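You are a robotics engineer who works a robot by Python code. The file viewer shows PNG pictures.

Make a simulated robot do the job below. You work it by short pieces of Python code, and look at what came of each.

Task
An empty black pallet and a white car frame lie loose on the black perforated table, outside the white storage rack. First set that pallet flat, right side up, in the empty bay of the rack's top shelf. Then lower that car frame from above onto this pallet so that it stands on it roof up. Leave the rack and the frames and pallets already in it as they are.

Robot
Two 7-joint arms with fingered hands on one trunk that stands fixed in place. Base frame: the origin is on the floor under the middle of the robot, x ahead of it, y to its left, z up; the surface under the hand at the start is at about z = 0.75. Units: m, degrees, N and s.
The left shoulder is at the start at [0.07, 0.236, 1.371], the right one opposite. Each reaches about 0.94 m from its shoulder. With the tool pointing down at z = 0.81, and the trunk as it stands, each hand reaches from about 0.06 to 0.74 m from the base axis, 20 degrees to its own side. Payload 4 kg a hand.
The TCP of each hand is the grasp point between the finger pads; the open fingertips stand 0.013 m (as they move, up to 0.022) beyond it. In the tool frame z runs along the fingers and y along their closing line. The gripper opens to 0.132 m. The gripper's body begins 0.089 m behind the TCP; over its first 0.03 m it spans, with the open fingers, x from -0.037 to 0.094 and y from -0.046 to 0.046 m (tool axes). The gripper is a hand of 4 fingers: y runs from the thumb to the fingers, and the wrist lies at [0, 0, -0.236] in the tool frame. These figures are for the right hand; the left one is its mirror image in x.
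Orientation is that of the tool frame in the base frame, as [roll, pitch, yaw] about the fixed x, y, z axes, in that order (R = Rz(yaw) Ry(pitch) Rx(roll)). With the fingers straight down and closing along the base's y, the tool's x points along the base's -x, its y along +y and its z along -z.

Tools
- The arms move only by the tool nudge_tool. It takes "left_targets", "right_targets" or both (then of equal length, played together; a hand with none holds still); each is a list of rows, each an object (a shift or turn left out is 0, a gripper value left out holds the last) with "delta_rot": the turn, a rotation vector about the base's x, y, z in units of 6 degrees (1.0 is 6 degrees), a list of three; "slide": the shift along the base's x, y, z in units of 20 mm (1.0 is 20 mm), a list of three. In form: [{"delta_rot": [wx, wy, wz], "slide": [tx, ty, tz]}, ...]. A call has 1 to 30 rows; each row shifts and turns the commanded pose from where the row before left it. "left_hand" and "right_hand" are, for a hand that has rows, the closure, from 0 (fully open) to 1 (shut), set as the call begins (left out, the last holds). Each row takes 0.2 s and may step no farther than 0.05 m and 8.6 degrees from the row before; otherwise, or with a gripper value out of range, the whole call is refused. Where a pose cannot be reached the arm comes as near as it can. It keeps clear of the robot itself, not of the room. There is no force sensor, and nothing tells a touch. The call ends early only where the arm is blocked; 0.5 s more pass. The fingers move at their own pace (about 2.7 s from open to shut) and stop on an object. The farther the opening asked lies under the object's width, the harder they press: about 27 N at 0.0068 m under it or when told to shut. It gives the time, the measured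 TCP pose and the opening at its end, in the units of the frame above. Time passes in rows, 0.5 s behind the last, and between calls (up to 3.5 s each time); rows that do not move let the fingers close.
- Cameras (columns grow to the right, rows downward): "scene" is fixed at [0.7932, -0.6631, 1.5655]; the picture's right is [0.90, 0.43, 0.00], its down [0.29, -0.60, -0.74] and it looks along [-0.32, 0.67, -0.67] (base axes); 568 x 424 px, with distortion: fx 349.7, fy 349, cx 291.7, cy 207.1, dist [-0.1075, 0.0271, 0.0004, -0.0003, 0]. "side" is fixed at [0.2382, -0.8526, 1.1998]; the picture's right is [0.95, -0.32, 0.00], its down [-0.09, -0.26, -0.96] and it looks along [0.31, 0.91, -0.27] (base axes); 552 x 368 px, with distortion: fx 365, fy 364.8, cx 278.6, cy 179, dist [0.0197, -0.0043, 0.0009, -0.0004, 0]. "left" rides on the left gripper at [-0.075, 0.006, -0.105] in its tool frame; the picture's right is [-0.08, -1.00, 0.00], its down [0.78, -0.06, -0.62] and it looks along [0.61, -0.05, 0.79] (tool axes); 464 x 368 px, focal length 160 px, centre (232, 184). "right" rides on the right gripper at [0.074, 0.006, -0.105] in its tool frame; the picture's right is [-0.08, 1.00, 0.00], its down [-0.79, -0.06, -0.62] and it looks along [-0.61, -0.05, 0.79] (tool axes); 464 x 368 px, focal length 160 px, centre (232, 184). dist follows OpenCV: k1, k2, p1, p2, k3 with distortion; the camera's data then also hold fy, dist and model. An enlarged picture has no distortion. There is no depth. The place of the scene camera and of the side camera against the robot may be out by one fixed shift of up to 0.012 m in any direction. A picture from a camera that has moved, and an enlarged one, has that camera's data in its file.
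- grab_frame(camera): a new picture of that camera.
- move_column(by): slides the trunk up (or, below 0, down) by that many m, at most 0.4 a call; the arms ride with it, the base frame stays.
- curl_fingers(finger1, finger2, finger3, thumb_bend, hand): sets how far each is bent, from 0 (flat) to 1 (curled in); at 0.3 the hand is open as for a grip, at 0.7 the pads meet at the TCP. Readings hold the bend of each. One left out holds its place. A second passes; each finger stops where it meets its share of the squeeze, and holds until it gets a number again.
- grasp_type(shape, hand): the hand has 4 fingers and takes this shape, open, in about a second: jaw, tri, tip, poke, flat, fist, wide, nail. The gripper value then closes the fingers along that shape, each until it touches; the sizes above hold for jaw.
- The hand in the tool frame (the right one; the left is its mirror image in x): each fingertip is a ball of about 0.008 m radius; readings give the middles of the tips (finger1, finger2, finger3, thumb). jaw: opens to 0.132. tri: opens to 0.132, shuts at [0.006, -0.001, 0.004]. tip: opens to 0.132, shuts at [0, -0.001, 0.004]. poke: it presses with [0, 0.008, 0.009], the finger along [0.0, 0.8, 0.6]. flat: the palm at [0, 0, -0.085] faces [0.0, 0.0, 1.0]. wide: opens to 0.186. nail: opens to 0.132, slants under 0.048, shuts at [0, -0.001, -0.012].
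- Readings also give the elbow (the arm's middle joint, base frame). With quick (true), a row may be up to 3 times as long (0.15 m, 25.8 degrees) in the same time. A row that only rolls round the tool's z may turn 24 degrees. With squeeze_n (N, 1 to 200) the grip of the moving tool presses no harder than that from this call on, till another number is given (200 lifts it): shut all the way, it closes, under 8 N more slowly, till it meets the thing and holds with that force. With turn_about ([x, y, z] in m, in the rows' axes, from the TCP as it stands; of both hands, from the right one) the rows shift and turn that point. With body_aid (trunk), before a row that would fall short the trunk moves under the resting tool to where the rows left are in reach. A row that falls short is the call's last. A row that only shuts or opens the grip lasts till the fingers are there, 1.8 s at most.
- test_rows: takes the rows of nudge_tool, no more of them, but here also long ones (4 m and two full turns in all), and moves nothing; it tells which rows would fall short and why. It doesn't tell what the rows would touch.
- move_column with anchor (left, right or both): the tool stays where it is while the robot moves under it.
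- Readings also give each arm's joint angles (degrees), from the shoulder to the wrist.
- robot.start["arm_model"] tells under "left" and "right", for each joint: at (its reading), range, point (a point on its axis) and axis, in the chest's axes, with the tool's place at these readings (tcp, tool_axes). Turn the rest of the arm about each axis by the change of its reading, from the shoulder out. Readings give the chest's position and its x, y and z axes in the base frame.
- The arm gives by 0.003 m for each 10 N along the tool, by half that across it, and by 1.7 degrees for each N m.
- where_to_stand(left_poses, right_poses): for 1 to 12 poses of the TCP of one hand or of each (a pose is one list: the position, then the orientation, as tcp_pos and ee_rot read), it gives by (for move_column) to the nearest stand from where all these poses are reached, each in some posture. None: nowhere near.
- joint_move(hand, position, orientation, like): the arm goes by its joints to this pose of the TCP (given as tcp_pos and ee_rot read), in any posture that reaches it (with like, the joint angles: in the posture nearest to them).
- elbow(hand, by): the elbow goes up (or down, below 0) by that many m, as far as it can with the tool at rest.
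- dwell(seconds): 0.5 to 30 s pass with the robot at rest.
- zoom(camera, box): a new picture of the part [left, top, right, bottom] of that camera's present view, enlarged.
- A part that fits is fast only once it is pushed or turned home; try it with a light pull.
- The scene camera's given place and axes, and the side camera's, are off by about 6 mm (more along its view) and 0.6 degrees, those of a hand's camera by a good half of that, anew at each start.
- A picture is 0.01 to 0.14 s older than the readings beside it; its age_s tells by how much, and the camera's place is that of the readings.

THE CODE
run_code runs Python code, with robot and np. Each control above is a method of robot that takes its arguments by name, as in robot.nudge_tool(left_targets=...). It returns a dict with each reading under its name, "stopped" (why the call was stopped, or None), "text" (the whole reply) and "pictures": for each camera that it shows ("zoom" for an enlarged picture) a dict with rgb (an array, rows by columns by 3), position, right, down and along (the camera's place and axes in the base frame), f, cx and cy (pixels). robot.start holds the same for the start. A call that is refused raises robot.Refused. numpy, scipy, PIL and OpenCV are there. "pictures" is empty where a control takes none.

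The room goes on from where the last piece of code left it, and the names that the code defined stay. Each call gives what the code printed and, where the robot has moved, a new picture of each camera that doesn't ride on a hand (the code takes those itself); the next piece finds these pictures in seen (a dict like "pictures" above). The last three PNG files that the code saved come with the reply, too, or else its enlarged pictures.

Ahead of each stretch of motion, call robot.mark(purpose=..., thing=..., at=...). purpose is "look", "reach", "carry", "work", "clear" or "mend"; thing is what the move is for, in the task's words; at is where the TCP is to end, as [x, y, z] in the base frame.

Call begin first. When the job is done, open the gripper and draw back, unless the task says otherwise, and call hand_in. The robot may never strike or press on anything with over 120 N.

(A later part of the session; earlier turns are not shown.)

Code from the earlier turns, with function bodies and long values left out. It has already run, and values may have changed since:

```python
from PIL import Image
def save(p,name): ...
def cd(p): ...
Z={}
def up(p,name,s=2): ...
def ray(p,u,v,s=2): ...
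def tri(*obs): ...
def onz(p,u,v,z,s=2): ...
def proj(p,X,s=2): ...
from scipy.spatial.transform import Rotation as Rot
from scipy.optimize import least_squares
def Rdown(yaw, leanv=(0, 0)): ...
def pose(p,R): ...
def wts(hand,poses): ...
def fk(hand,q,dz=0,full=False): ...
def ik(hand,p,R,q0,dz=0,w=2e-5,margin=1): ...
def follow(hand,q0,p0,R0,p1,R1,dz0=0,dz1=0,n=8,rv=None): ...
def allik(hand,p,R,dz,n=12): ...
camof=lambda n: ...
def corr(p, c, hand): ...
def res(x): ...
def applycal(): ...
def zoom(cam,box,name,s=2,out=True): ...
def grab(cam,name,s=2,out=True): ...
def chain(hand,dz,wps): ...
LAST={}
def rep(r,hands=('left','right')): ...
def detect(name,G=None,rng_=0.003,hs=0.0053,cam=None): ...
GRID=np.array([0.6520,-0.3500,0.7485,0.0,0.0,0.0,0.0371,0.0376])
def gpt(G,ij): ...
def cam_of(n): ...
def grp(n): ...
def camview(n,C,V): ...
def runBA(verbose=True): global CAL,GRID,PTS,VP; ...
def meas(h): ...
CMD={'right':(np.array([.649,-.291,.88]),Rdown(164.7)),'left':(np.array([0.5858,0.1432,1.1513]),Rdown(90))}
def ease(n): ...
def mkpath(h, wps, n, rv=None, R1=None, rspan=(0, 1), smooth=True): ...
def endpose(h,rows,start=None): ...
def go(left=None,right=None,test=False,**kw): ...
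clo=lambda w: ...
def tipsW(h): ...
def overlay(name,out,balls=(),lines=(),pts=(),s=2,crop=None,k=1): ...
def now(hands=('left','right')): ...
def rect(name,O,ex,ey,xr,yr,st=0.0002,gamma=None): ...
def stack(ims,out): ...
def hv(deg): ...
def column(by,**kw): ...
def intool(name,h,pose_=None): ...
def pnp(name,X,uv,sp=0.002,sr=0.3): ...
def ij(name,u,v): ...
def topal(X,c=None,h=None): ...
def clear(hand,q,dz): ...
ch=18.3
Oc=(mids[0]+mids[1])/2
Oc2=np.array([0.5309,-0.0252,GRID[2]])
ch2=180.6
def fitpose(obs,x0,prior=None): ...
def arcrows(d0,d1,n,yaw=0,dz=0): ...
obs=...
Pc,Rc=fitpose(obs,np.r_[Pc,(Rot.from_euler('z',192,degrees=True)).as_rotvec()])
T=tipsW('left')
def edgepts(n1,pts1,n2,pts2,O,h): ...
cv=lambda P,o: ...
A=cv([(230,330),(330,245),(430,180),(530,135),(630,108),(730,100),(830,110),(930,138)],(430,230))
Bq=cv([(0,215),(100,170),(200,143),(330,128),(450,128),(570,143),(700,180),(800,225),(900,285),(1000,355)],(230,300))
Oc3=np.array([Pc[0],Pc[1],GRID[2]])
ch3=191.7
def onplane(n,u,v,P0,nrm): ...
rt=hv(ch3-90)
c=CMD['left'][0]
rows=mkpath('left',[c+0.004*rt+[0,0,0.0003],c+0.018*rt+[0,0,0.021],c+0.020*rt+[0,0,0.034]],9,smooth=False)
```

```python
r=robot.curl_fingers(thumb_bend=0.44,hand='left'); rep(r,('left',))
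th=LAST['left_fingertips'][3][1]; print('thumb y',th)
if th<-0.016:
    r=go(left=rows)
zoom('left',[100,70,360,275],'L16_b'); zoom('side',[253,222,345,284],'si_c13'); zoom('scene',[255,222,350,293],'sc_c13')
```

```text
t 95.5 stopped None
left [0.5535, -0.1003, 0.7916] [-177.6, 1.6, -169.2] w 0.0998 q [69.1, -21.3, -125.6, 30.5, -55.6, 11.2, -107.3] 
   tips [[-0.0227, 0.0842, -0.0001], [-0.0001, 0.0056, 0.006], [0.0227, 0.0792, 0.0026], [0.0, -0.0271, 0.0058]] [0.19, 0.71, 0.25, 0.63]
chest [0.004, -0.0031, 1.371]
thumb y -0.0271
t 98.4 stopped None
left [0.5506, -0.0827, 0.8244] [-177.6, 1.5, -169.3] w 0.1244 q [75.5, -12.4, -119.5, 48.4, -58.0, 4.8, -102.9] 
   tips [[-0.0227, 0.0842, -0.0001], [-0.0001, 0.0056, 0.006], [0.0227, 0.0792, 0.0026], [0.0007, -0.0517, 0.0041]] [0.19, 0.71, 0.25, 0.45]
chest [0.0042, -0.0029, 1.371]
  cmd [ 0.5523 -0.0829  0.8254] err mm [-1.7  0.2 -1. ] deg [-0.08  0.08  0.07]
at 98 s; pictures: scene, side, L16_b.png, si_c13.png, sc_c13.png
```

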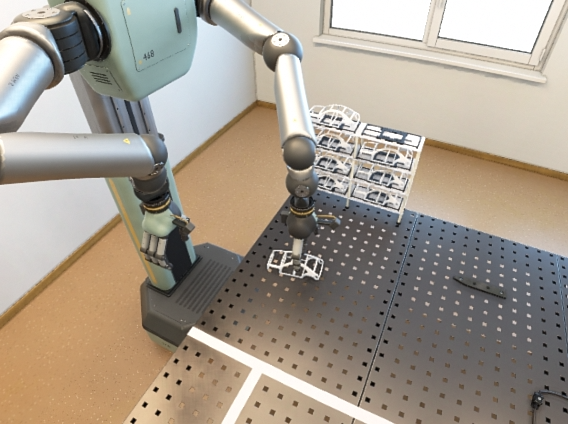

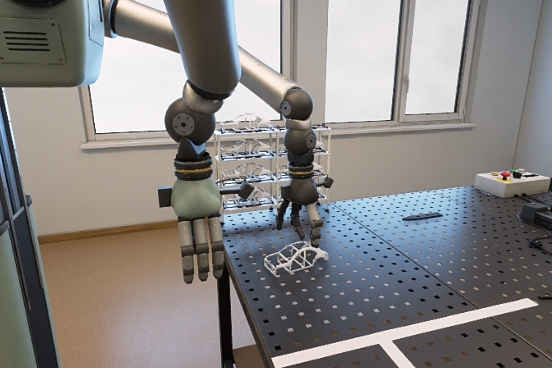

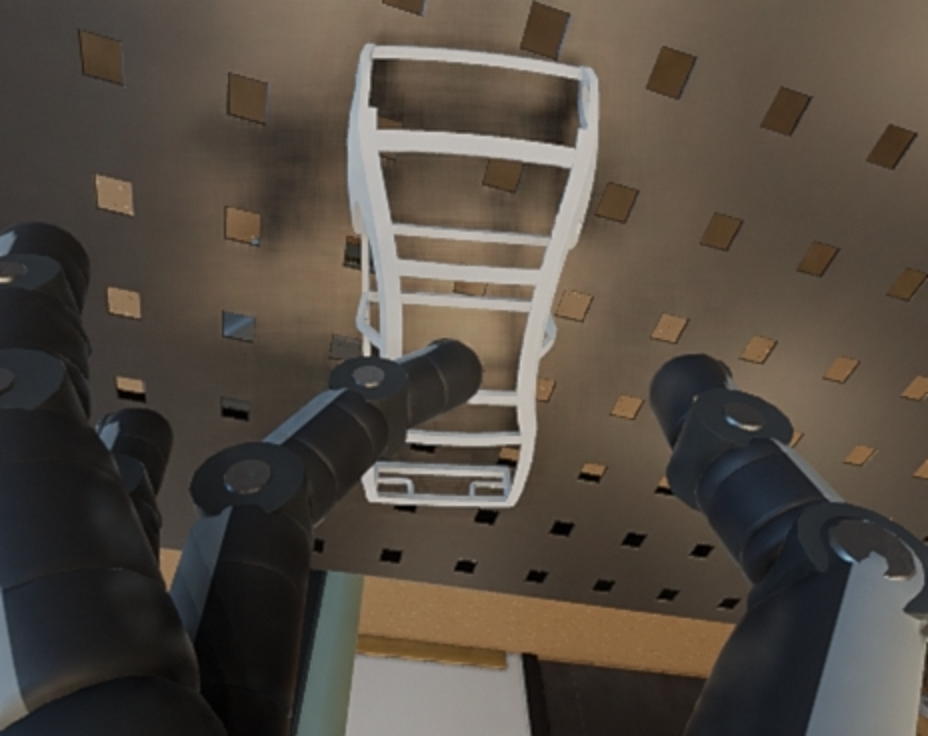

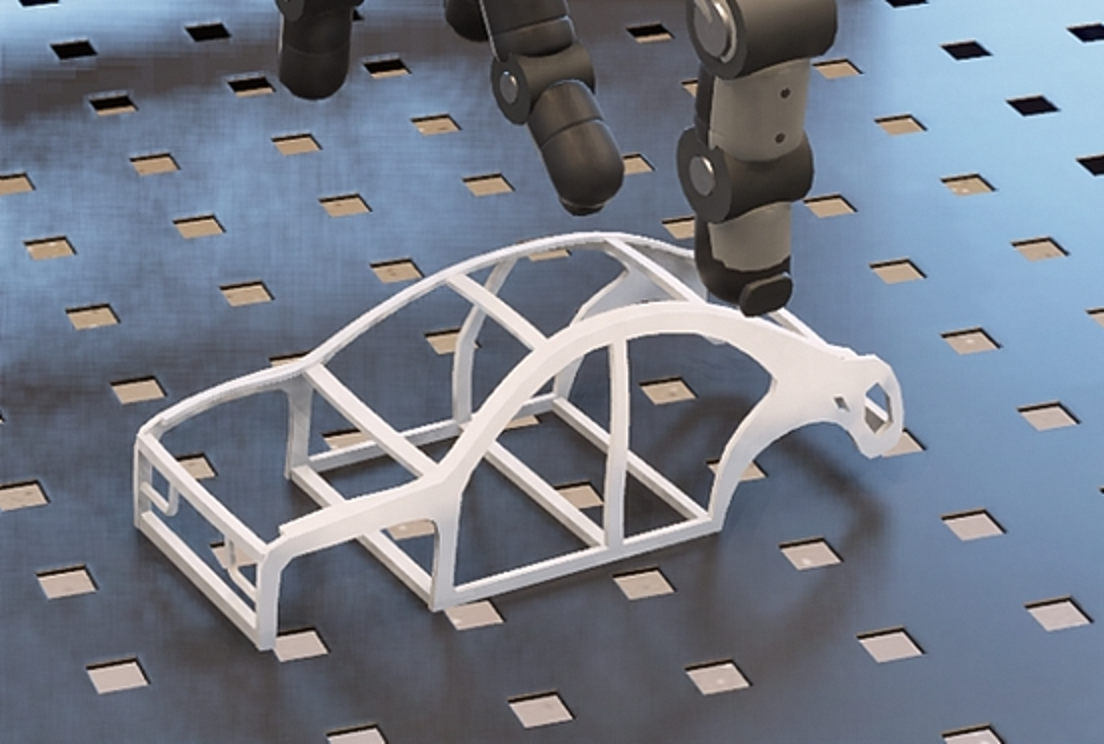

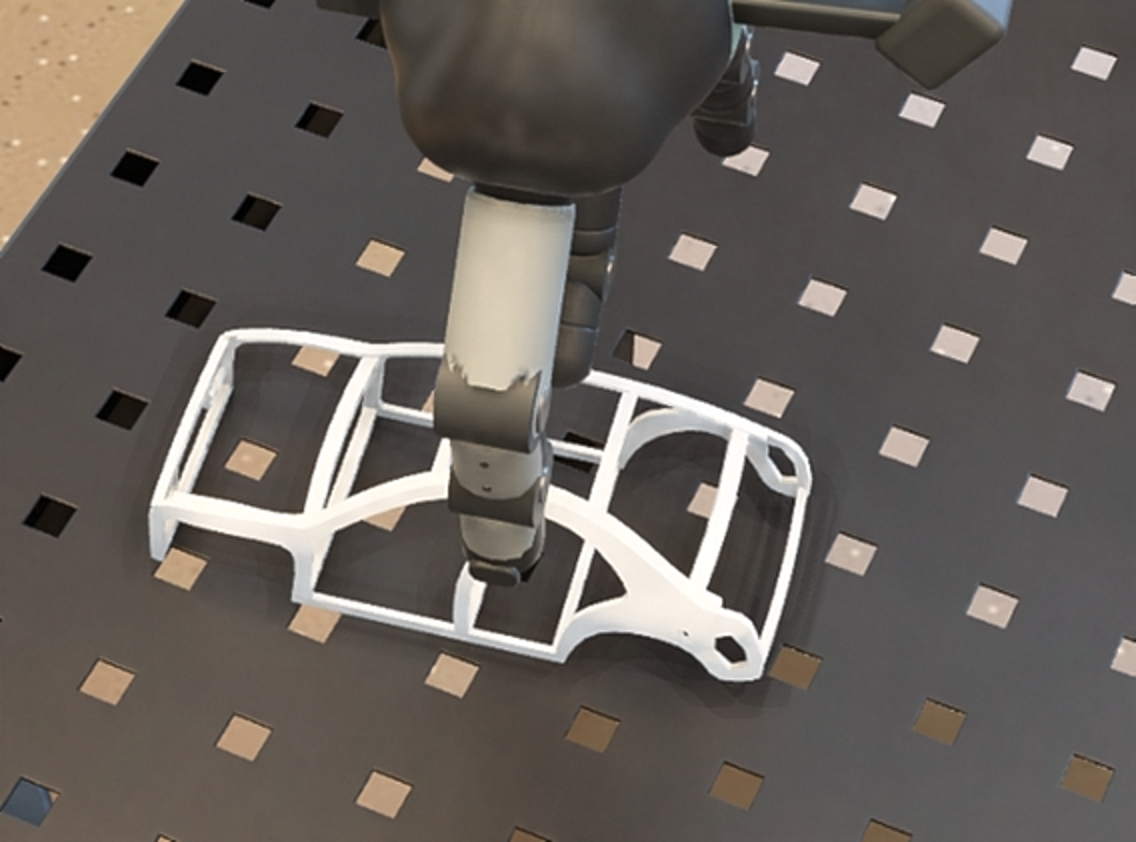

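```python
hs=[(101,57),(247,98),(114,194),(242,225),(124,302),(238,325),(545,31),(671,72),(786,111),(891,146),(616,202),(720,231),(818,259),(670,327),(758,349),(840,370),(627,406),(574,305),(562,528),(634,540),(391,555),(465,566)]
dc=pnp('L16_b',gpt(GRID,[ij('L16_b',*h) for h in hs]),hs)
for k,b in {'r':[192,72,280,142],'m':[192,125,269,186],'f':[192,170,269,231]}.items():
    zoom('left',b,'L16_'+k); Z['L16_'+k]=corr(Z['L16_'+k],dc,True)
```

```text
pnp L16_b [ 0.54 -0.04  1.86] [-0.07 -0.03 -0.18] rms 0.5
at 98 s; pictures: L16_r.png, L16_m.png, L16_f.png
```

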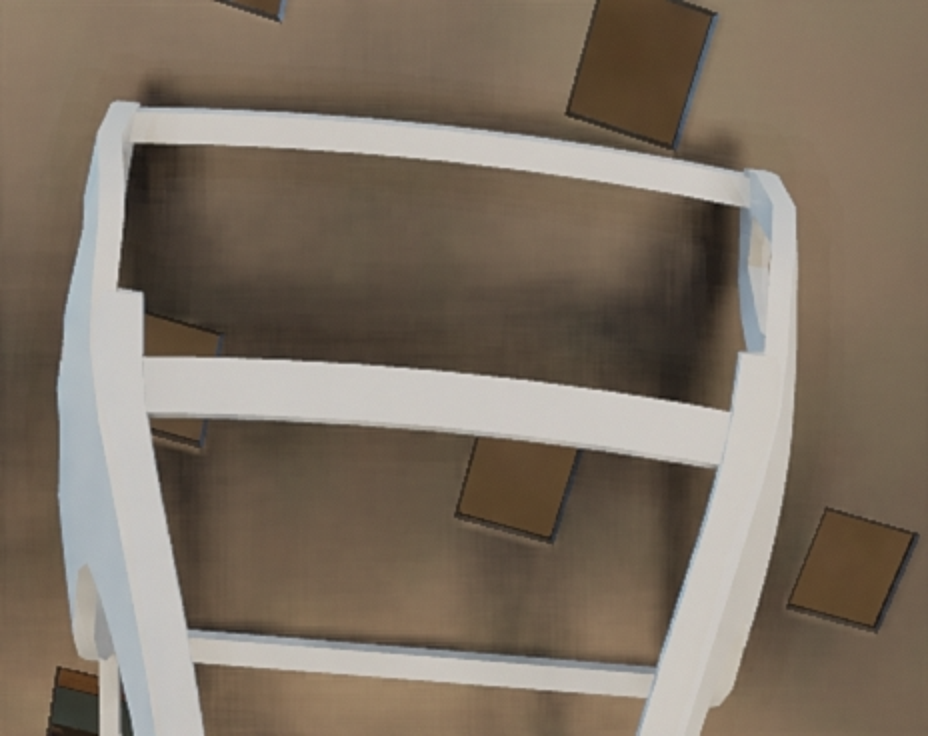

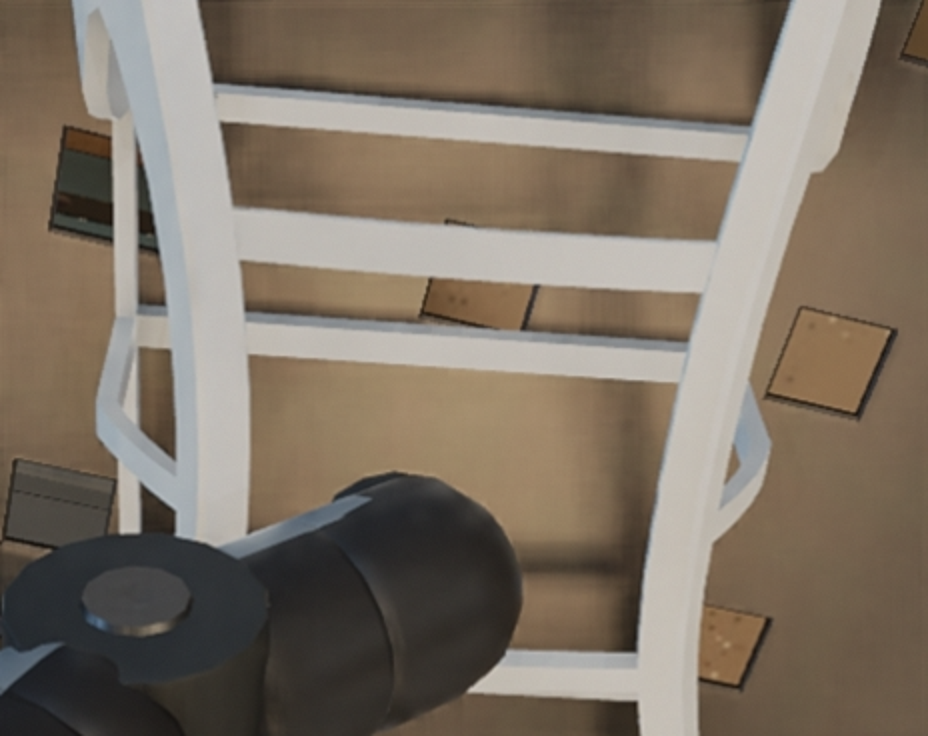

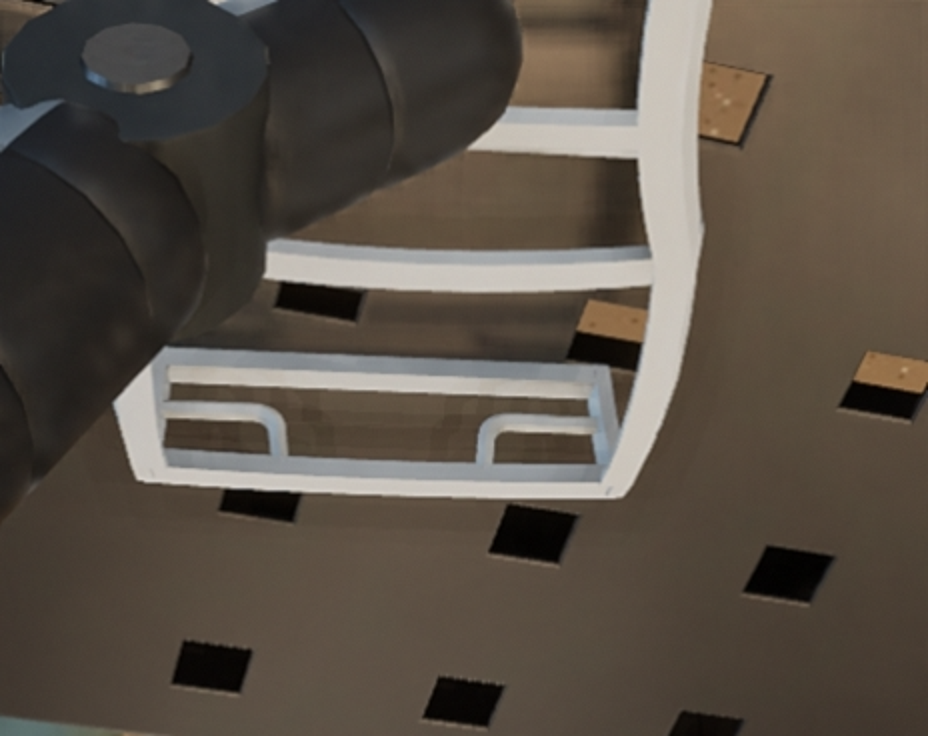

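```python
F0={'fbot':(86,28,0),'step':(-48,23.5,30),'deckR':(-48,23.5,31),'deckF':(-43,23,32),'bump':(-61,27,11),'roofR':(-21,18,43),'ftop':(90,27,22),'sillF':(52.6,31.3,0),'sillR':(-14.9,31.3,0),'fpost':(89.5,28,0)}
CO={'A':[('step','R12_a',(289,241),(618,210)),('deckR','R12_a',(293,276),(618,246)),('deckF','R12_a',(302,308),(615,279)),('bump','R12_a',(279,159),(623,126)),('roofR','R12_a',(354,478),(586,457)),('ftop','R12_b',(378,550),(662,534)),
   ('sillF','sc_car',(632,529),None),('sillF','si_car',(849,457),None),('sillR','sc_car',(331,494),None),('sillR','si_car',(539,621),None)],
'B':[('fbot','L9_f',(194,493),(687,520)),('fbot','R17_b',(333,556),(548,546)),('step','L9_r',(142,490),(734,538)),('deckR','L9_r',(144,552),(724,598)),('deckF','L9_r',(148,609),(710,652)),('deckR','R17_b',(193,78),(553,46)),('deckF','R17_b',(203,110),(549,81)),
   ('bump','L9_r',(140,333),(744,384)),('roofR','L9_m',(223,457),(682,486)),('roofR','R17_b',(263,291),(518,272)),('ftop','L9_f',(172,653),(700,679)),('ftop','R17_b',(329,628),(556,618)),
   ('sillF','si_c6',None,(330,560)),('sillR','si_c6',None,(635,506)),('fpost','si_c6',None,(155,581))],
'C':[('fbot','L16_f',None,(609,366)),('step','L16_r',(142,292),(738,352)),('deckR','L16_r',(143,356),(731,411)),('deckF','L16_r',(149,417),(718,467)),('bump','L16_r',(133,143),(746,207)),('roofR','L16_m',(232,207),(717,241)),('ftop','L16_f',(137,481),(624,498)),
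   ('sillF','si_c13',None,(432,610)),('sillF','sc_c13',None,(292,601)),('sillR','si_c13',None,(722,529)),('sillR','sc_c13',None,(564,662)),('fpost','si_c13',None,(259,649)),('fpost','sc_c13',None,(150,558)),('fpost','si_c13',(134,526),None)]}
fn=list(F0); eps=['A','B','C']
def resC(x):
    M=dict(zip(fn,x[9:].reshape(-1,3))); r=[]
    for i,e in enumerate(eps):
        O=np.r_[x[3*i:3*i+2],GRID[2]]; R=Rot.from_euler('z',x[3*i+2],degrees=True)
        for f,n,a,b in CO[e]:
            w=2.0 if n[:2] in('si','sc') else 1.2
            for sg,uv in((-1,a),(1,b)):
                if uv: r+=list((proj(n,O+R.apply(M[f]*[1,sg,1]/1000))-uv)/w)
    r+=[(M['sillF'][0]+M['sillR'][0]-37.7)/0.05]+[M[k][2]/0.1 for k in('fbot','sillF','sillR','fpost')]
    return np.array(r)
s=least_squares(resC,np.r_[Oc[:2],ch,Oc2[:2],ch2,Oc3[:2],ch3,np.array([F0[k] for k in fn],float).ravel()],x_scale='jac',loss='soft_l1',f_scale=2)
CM=dict(zip(fn,s.x[9:].reshape(-1,3))); print(s.x[:9],np.sqrt((s.fun**2).mean()),np.abs(s.fun).max())
for k in fn: print(k,CM[k].round(2))
Oc3=np.r_[s.x[6:8],GRID[2]]; ch3=s.x[8]
ez=np.array([0,0,1.])
stack([rect('si_c13',Oc3+0.0314*hv(ch3+90),-hv(ch3),ez,(-.06,.04),(-.003,.035),st=0.0001,gamma=(255,2)),rect('L16_m',Oc3+[0,0,0.003],hv(ch3),hv(ch3+90),(-.03,.04),(-.04,-.015),st=0.00007)],'o1')
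```

```text
[  0.4778  -0.2896  18.4502   0.5308  -0.0248 180.8528   0.5466  -0.0827
 189.8418] 0.8189740454662913 3.9471519616606088
fbot [87.9  28.83 -0.01]
step [-50.96  24.87  27.91]
deckR [-46.7   24.58  30.35]
deckF [-42.42  24.07  31.44]
bump [-59.73  27.17  10.63]
roofR [-19.76  18.45  42.98]
ftop [89.1  28.61 21.86]
sillF [53.01 31.4   0.02]
sillR [-15.31  31.31   0.05]
fpost [90.25 27.81  0.03]
at 98 s; pictures: o1.png
```

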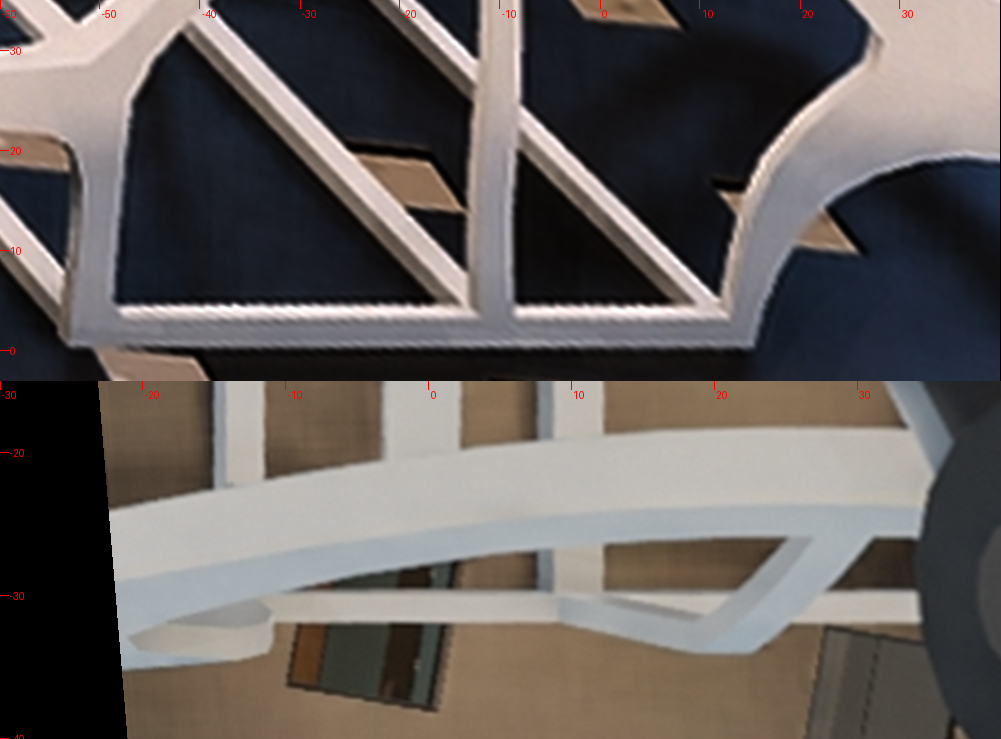

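```python
GL=Oc3+0.0102*hv(ch3)+[0.0015,0.0005,0]
robot.mark(purpose='mend',thing='white car frame',at=[GL[0],GL[1],0.769])
rows=mkpath('left',[[GL[0],GL[1],0.8245]],6,R1=Rdown(ch3-90))+[{'slide':[0,0,0]}]*2
r=go(left=rows,left_hand=clo(0.080),squeeze_n=8); print(LAST['left_shape'])
tp=np.array(LAST['left_fingertips'])
if tp[:3,1].min()>0.043 and tp[3,1]<-0.044:
    column(-0.05); print('clear',clear('left',LAST['left_joint angles'],-0.05))
zoom('left',[134,115,324,270],'L17_b'); zoom('side',[253,222,345,284],'si_c14')
print([topal(t,Oc3,ch3) for t in tipsW('left')])
```

```text
t 100.5 stopped None
left [0.5369, -0.083, 0.8246] [179.7, -0.1, -170.1] w 0.0801 q [75.2, -14.9, -120.5, 46.1, -60.9, 7.0, -103.4] 
   tips [[-0.0231, 0.0495, 0.005], [0.0001, 0.0471, 0.0045], [0.0236, 0.0478, 0.004], [-0.0006, -0.0487, 0.0041]] [0.45, 0.46, 0.46, 0.46]
chest [0.0041, -0.0029, 1.371]
  cmd [ 0.538  -0.0839  0.8245] err mm [-1.1  0.9  0.1] deg [0.28 0.15 0.06]
jaw
t 101.7 stopped None
left [0.5364, -0.0815, 0.7733] [179.7, -0.1, -170.0] w 0.0801 q [75.2, -14.5, -120.0, 46.6, -61.2, 6.5, -103.5] 
   tips [[-0.0231, 0.0495, 0.005], [-0.0006, 0.0481, 0.0051], [0.0236, 0.0478, 0.004], [0.0003, -0.0493, 0.0031]] [0.45, 0.46, 0.46, 0.46]
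right [0.2795, -0.2702, 0.8501] [-179.9, 0.0, 0.3] w 0.0753 q [85.0, 61.3, -125.3, 136.6, -61.9, -29.6, -111.8] 
   tips [[0.0235, 0.0456, 0.0044], [-0.0006, 0.0442, 0.0052], [-0.0232, 0.046, 0.0052], [0.0002, -0.0472, 0.0035]] [0.48, 0.47, 0.47, 0.47]
chest [0.0047, -0.0023, 1.3204]
clear 0.13022494566545295
[array([-13.1, -52.5,  17.9]), array([  9.3, -51. ,  17.9]), array([ 33.5, -50.6,  19. ]), array([10. , 46.4, 19.4])]
at 102 s; pictures: scene, side, L17_b.png, si_c14.png
```

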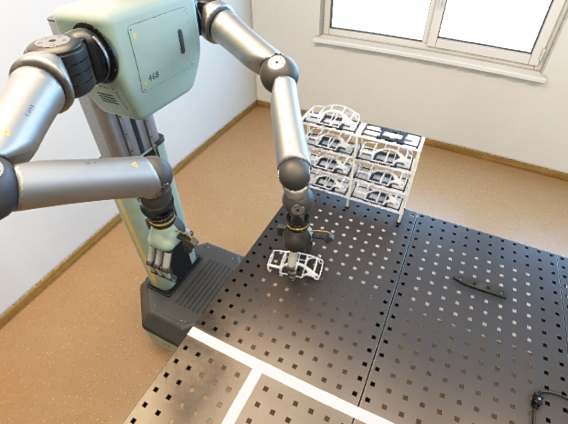

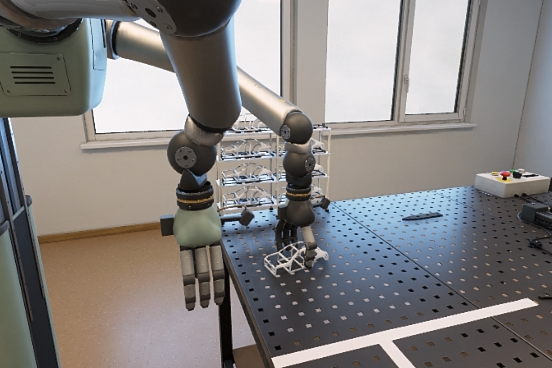

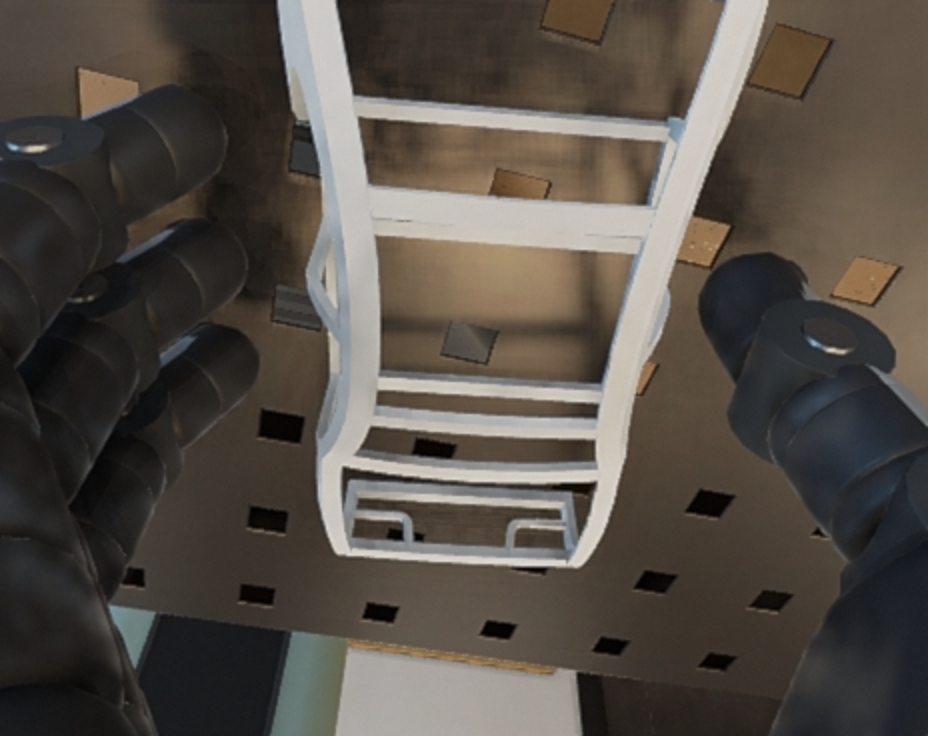

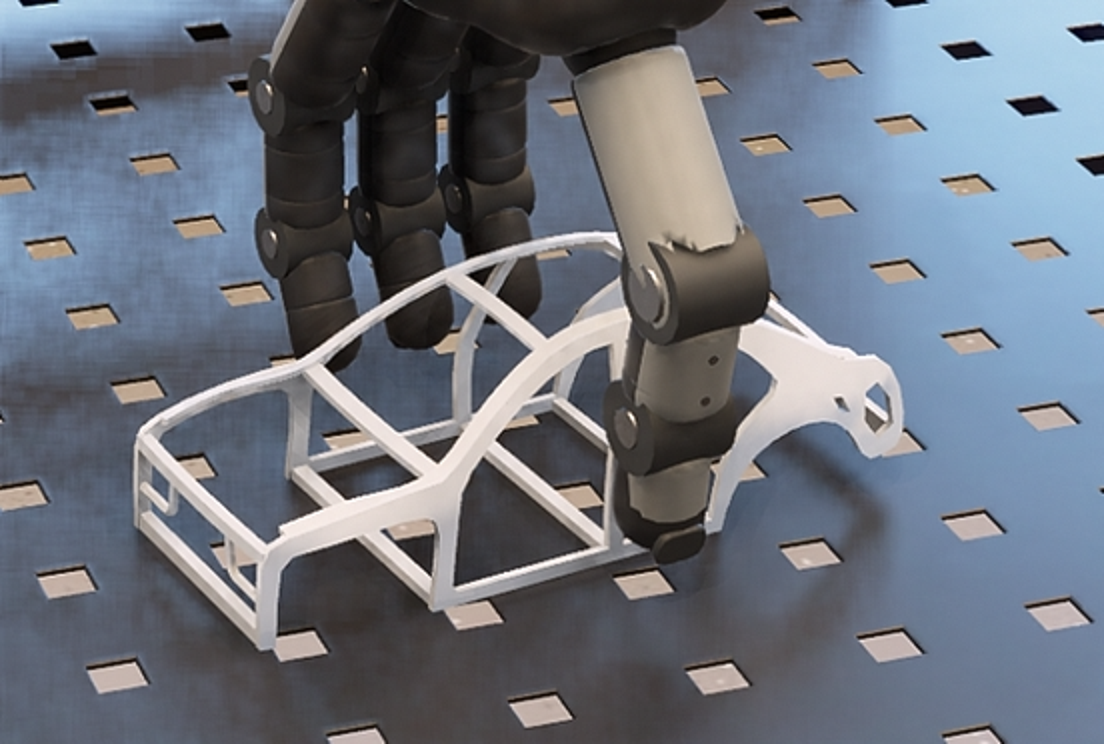

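```python
hs=[(791,61),(867,280),(470,342),(281,426),(267,519),(709,503),(256,595),(380,612),(498,630),(610,646),(716,662),(655,582),(771,601)]
dc=pnp('L17_b',gpt(GRID,[ij('L17_b',*h) for h in hs]),hs)
for k,a,b in[('fbot',(349,479),(572,492)),('ftop',(335,554),(583,567)),('roofR',(368,184),(655,207))]:
    print(k,[ (proj('L17_b',Oc3+Rot.from_euler('z',ch3,degrees=True).apply(CM[k]*[1,sg,1]/1000))-uv).round(1) for sg,uv in((-1,a),(1,b))])
TT=[]
for a,b in[((172,141),(507,288)),((198,268),(419,313)),((215,366),(327,337)),((755,308),(660,508))]:
    X,e=tri(('L17_b',*a),('si_c14',*b)); TT.append(X); print(topal(X,Oc3,ch3),np.round(np.array(e)*1000,1))
bl=[(t,0.0077) for t in TT[:3]]+[(TT[3],0.0093)]
overlay('L17_b','o1',bl); overlay('si_c14','o2',bl)
```

```text
pnp L17_b [ 0.62 -0.46  0.72] [ 0.05  0.06 -0.16] rms 0.42
fbot [array([1.9, 1.4]), array([1.2, 1.1])]
ftop [array([4.5, 1.8]), array([-2.8,  1.3])]
roofR [array([4.4, 0.9]), array([4.9, 0. ])]
[-12.7 -51.4  20. ] [0.4 0.4]
[ 10.3 -50.5  20. ] [0.7 0.7]
[ 33.  -50.6  19.7] [0.6 0.6]
[10.8 47.5 20. ] [0.3 0.3]
at 102 s; pictures: o1.png, o2.png
```

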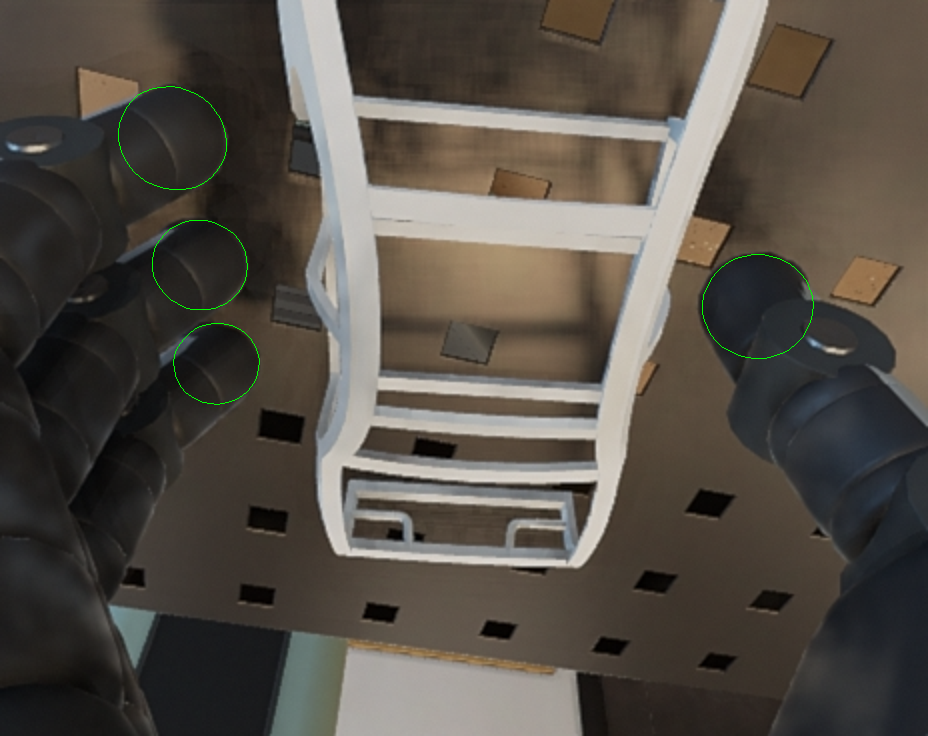

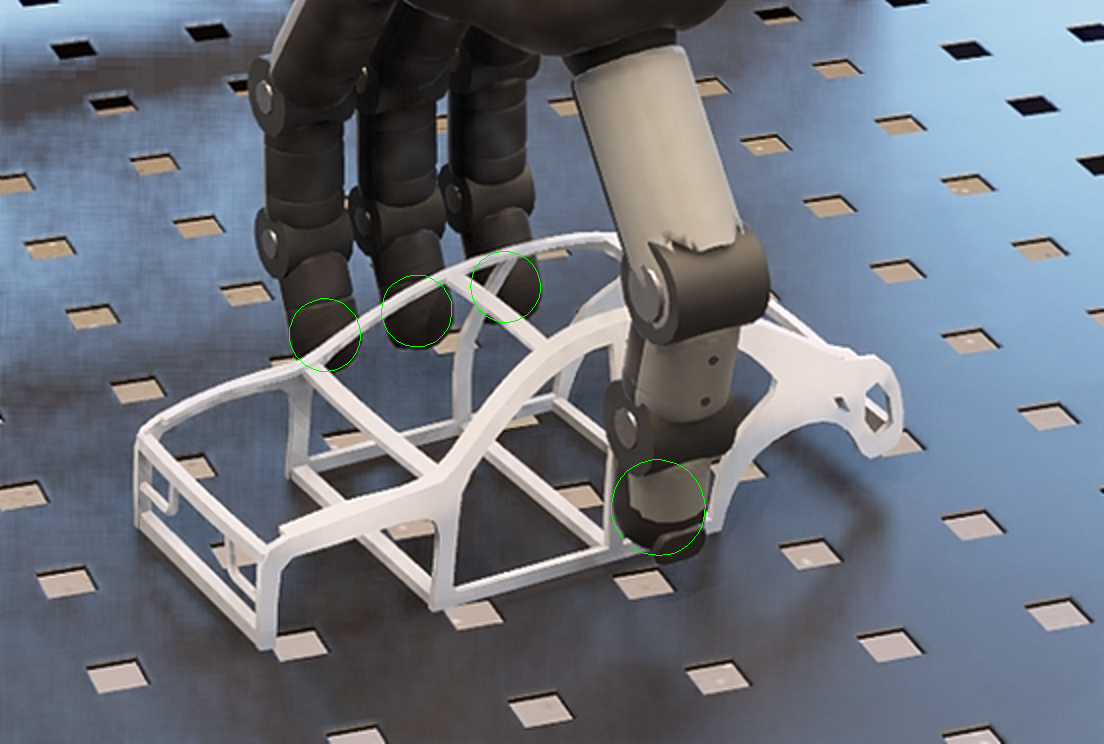

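```python
d=0.0015*hv(ch3+90)-0.0003*hv(ch3)+[0,0,-0.0063]
r=go(left=[{'slide':(d*0.55/0.02).tolist()},{'slide':(d*0.45/0.02).tolist()}]+[{'slide':[0,0,0]}]*4,left_hand=clo(0.0583),squeeze_n=7)
zoom('left',[134,115,324,270],'L18_b'); zoom('side',[253,222,345,284],'si_c15')
print([topal(t,Oc3,ch3) for t in tipsW('left')])
```

```text
t 103.4 stopped None
left [0.5373, -0.0842, 0.7672] [179.7, -0.1, -170.0] w 0.0576 q [74.3, -15.7, -120.8, 44.0, -60.7, 7.2, -104.3] 
   tips [[-0.0233, 0.0373, 0.0046], [-0.0004, 0.039, 0.0054], [0.0229, 0.035, 0.0051], [-0.0002, -0.0384, 0.0042]] [0.52, 0.51, 0.53, 0.53]
chest [0.005, -0.0025, 1.3203]
  cmd [ 0.5386 -0.0853  0.7682] err mm [-1.3  1.1 -1. ] deg [0.28 0.15 0.16]
[array([-13.8, -37.5,  12.2]), array([  9.1, -39.1,  11.4]), array([ 32.4, -35. ,  11.7]), array([ 9.1, 38.3, 12.2])]
at 103 s; pictures: scene, side, L18_b.png, si_c15.png
```

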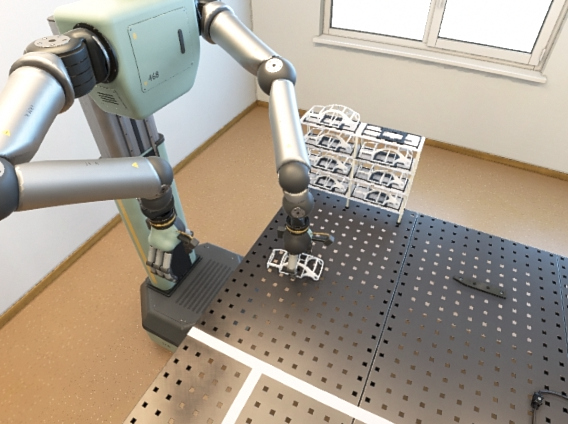

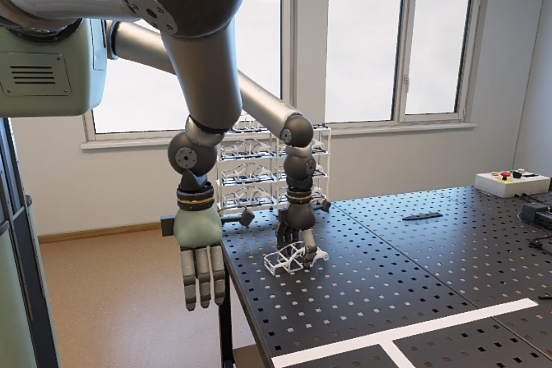

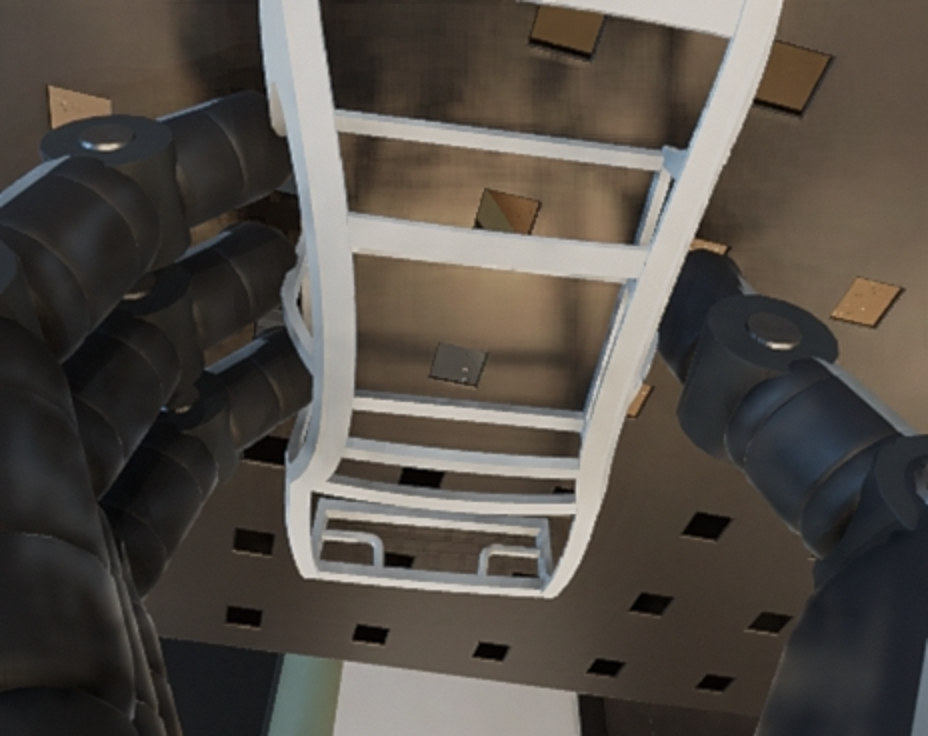

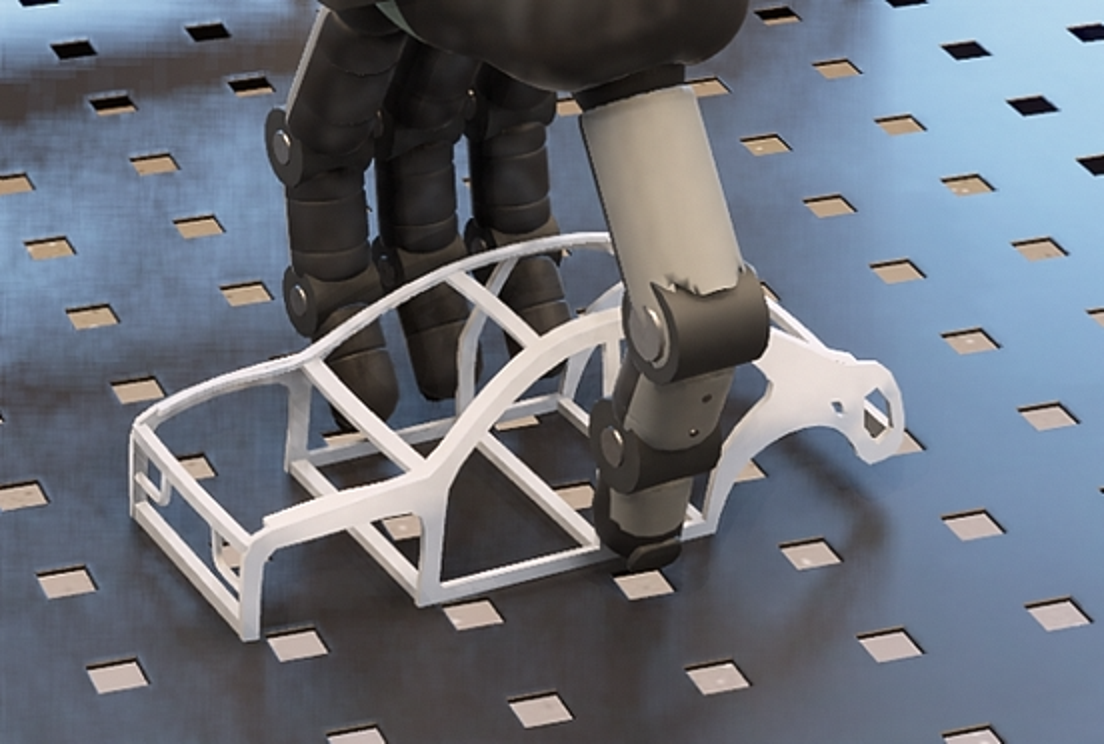

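```python
print(CM); print(CMD); print({k:v for k,v in LAST.items() if k not in('pictures','text')})
zoom('left',[134,115,324,270],'L19_b')
zoom('side',[253,222,345,284],'si_c16')
```

```text
{'fbot': array([87.9025, 28.8283, -0.0087]), 'step': array([-50.9571,  24.8716,  27.9104]), 'deckR': array([-46.701,  24.58 ,  30.347]), 'deckF': array([-42.4217,  24.0688,  31.4413]), 'bump': array([-59.7349,  27.1656,  10.6318]), 'roofR': array([-19.7628,  18.4512,  42.9836]), 'ftop': array([89.0983, 28.6124, 21.8559]), 'sillF': array([53.0112, 31.4007,  0.0163]), 'sillR': array([-15.3112,  31.3068,   0.0547]), 'fpost': array([90.2456, 27.8077,  0.0257])}
{'right': (array([ 0.28, -0.27,  0.85]), Rotation.from_matrix(array([[ 1.    ,  0.0087,  0.    ],
                            [ 0.0087, -1.    ,  0.    ],
                            [ 0.    , -0.    , -1.    ]]))), 'left': (array([ 0.5386, -0.0853,  0.7682]), Rotation.from_matrix(array([[-0.9853, -0.1709,  0.    ],
                            [-0.1709,  0.9853,  0.    ],
                            [-0.    ,  0.    , -1.    ]])))}
{'stopped': None, 'time_s': 103.4, 'left_tcp_pos': [0.5373, -0.0842, 0.7672], 'left_ee_rot': [179.7, -0.1, -170.0], 'left_width': 0.0576, 'left_shape': 'jaw', 'left_bend': [0.52, 0.51, 0.53, 0.53], 'left_fingertips': [[-0.0233, 0.0373, 0.0046], [-0.0004, 0.039, 0.0054], [0.0229, 0.035, 0.0051], [-0.0002, -0.0384, 0.0042]], 'left_joint angles': [74.3, -15.7, -120.8, 44.0, -60.7, 7.2, -104.3], 'left_elbow': [0.3798, 0.112, 1.2131], 'right_tcp_pos': [0.2807, -0.2708, 0.8493], 'right_ee_rot': [-179.9, 0.1, 0.3], 'right_width': 0.0753, 'right_shape': 'jaw', 'right_bend': [0.48, 0.47, 0.47, 0.47], 'right_fingertips': [[0.0235, 0.0456, 0.0044], [-0.0006, 0.0442, 0.0052], [-0.0232, 0.046, 0.0052], [0.0002, -0.0472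, 0.0035]], 'right_joint angles': [85.0, 61.2, -125.3, 136.4, -61.9, -29.6, -111.9], 'right_elbow': [0.2585, -0.5254, 1.2837], 'trunk travel left (down, up)': [-0.8, 0.14], 'chest position': [0.005, -0.0025, 1.3203], 'chest axes': [[1.0, 0.0, -0.0033], [0.0, 1.0, 0.0018], [0.0033, -0.0018, 1.0]], "right joints allow a turn about the tool's z of": [280.0, -60.0], "left joints allow a turn about the tool's z of": [90.0, -340.0]}
at 103 s; pictures: L19_b.png, si_c16.png
```

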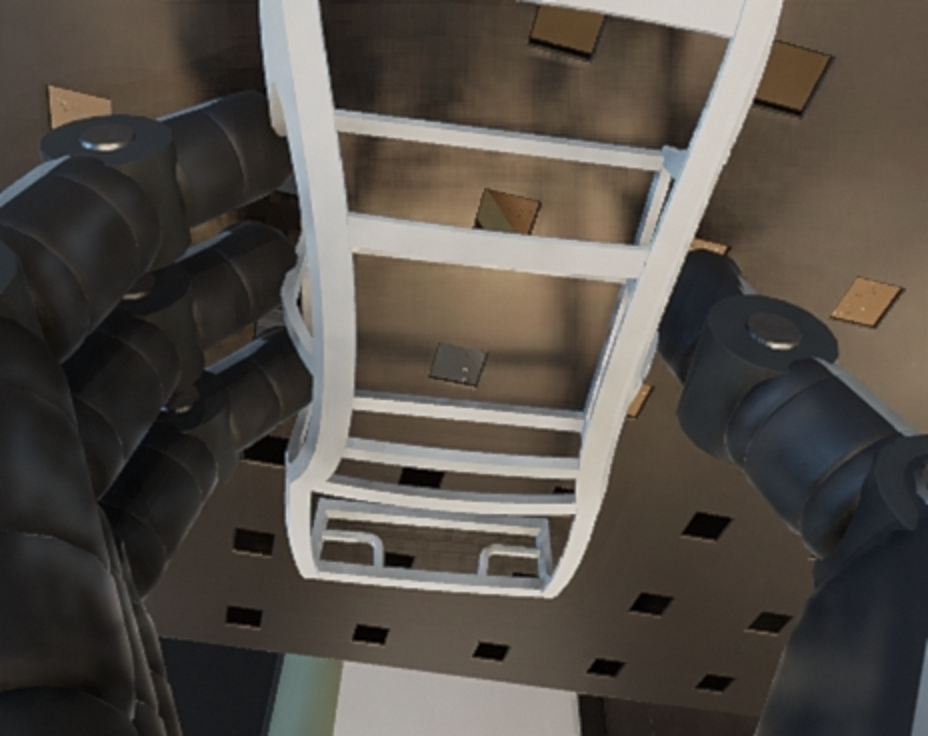

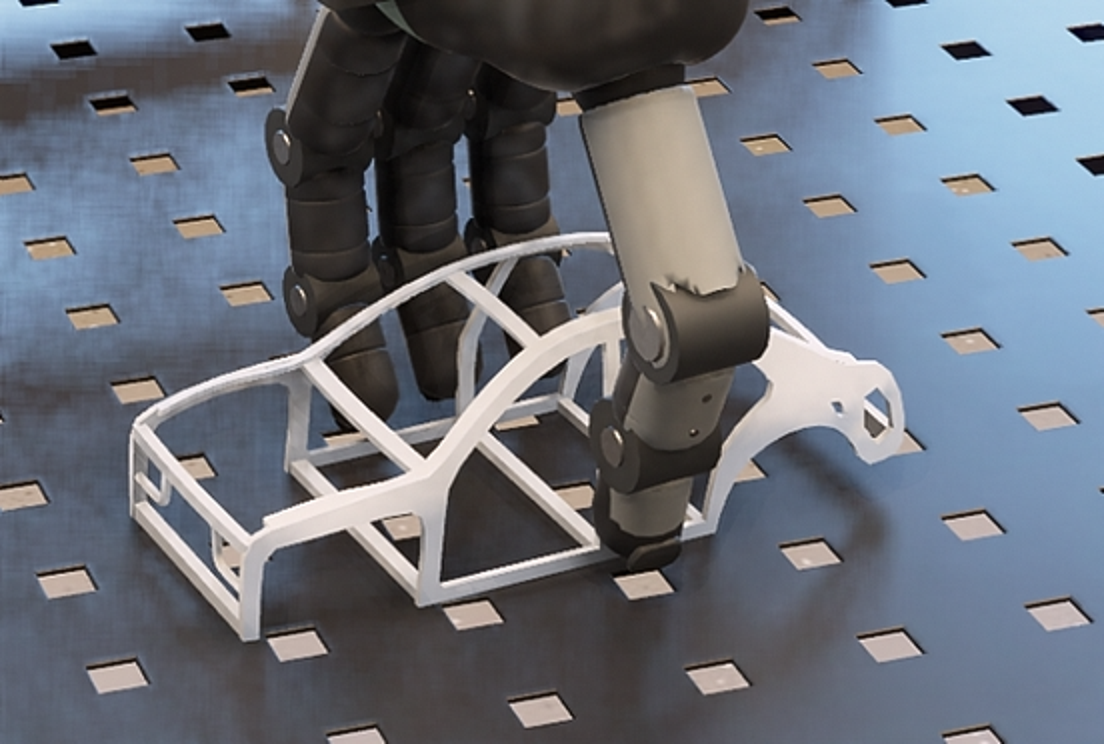

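```python
def M(k,s): m=CM[k].copy(); m[1]*=s; return m
obs=[(M('fbot',-1),'L19_b',321,497),(M('fbot',1),'L19_b',548,520),(M('sillF',1),'si_c16',418,606),(M('sillR',1),'si_c16',714,532),(M('fpost',1),'si_c16',242,640),(M('fpost',-1),'si_c16',130,517)]
x0=np.r_[0.5466,-0.0827,GRID[2],0,0,np.radians(188-360)]
O,R=fitpose(obs,x0); print(O,R.as_euler('xyz',degrees=True))
T=tipsW('left'); print((R.inv().apply(T-O)*1000).round(1))
overlay('si_c16','o1',balls=[(t,0.008) for t in T],pts=[O+R.apply(M(k,s)/1000) for k in CM for s in(1,-1)])
overlay('L19_b','o2',balls=[(t,0.008) for t in T],pts=[O+R.apply(M(k,s)/1000) for k in CM for s in(1,-1)])
zoom('scene',[300,185,395,256],'sc_c16')
```

```text
rms 1.11 max 1.9
[ 0.5465 -0.0815  0.7499] [   0.8045   -0.1521 -173.0749]
[[-11.8 -36.7  13.4]
 [ 11.2 -37.2  12.6]
 [ 34.2 -32.   12.8]
 [  7.2  40.1  12.3]]
at 103 s; pictures: o1.png, o2.png, sc_c16.png
```

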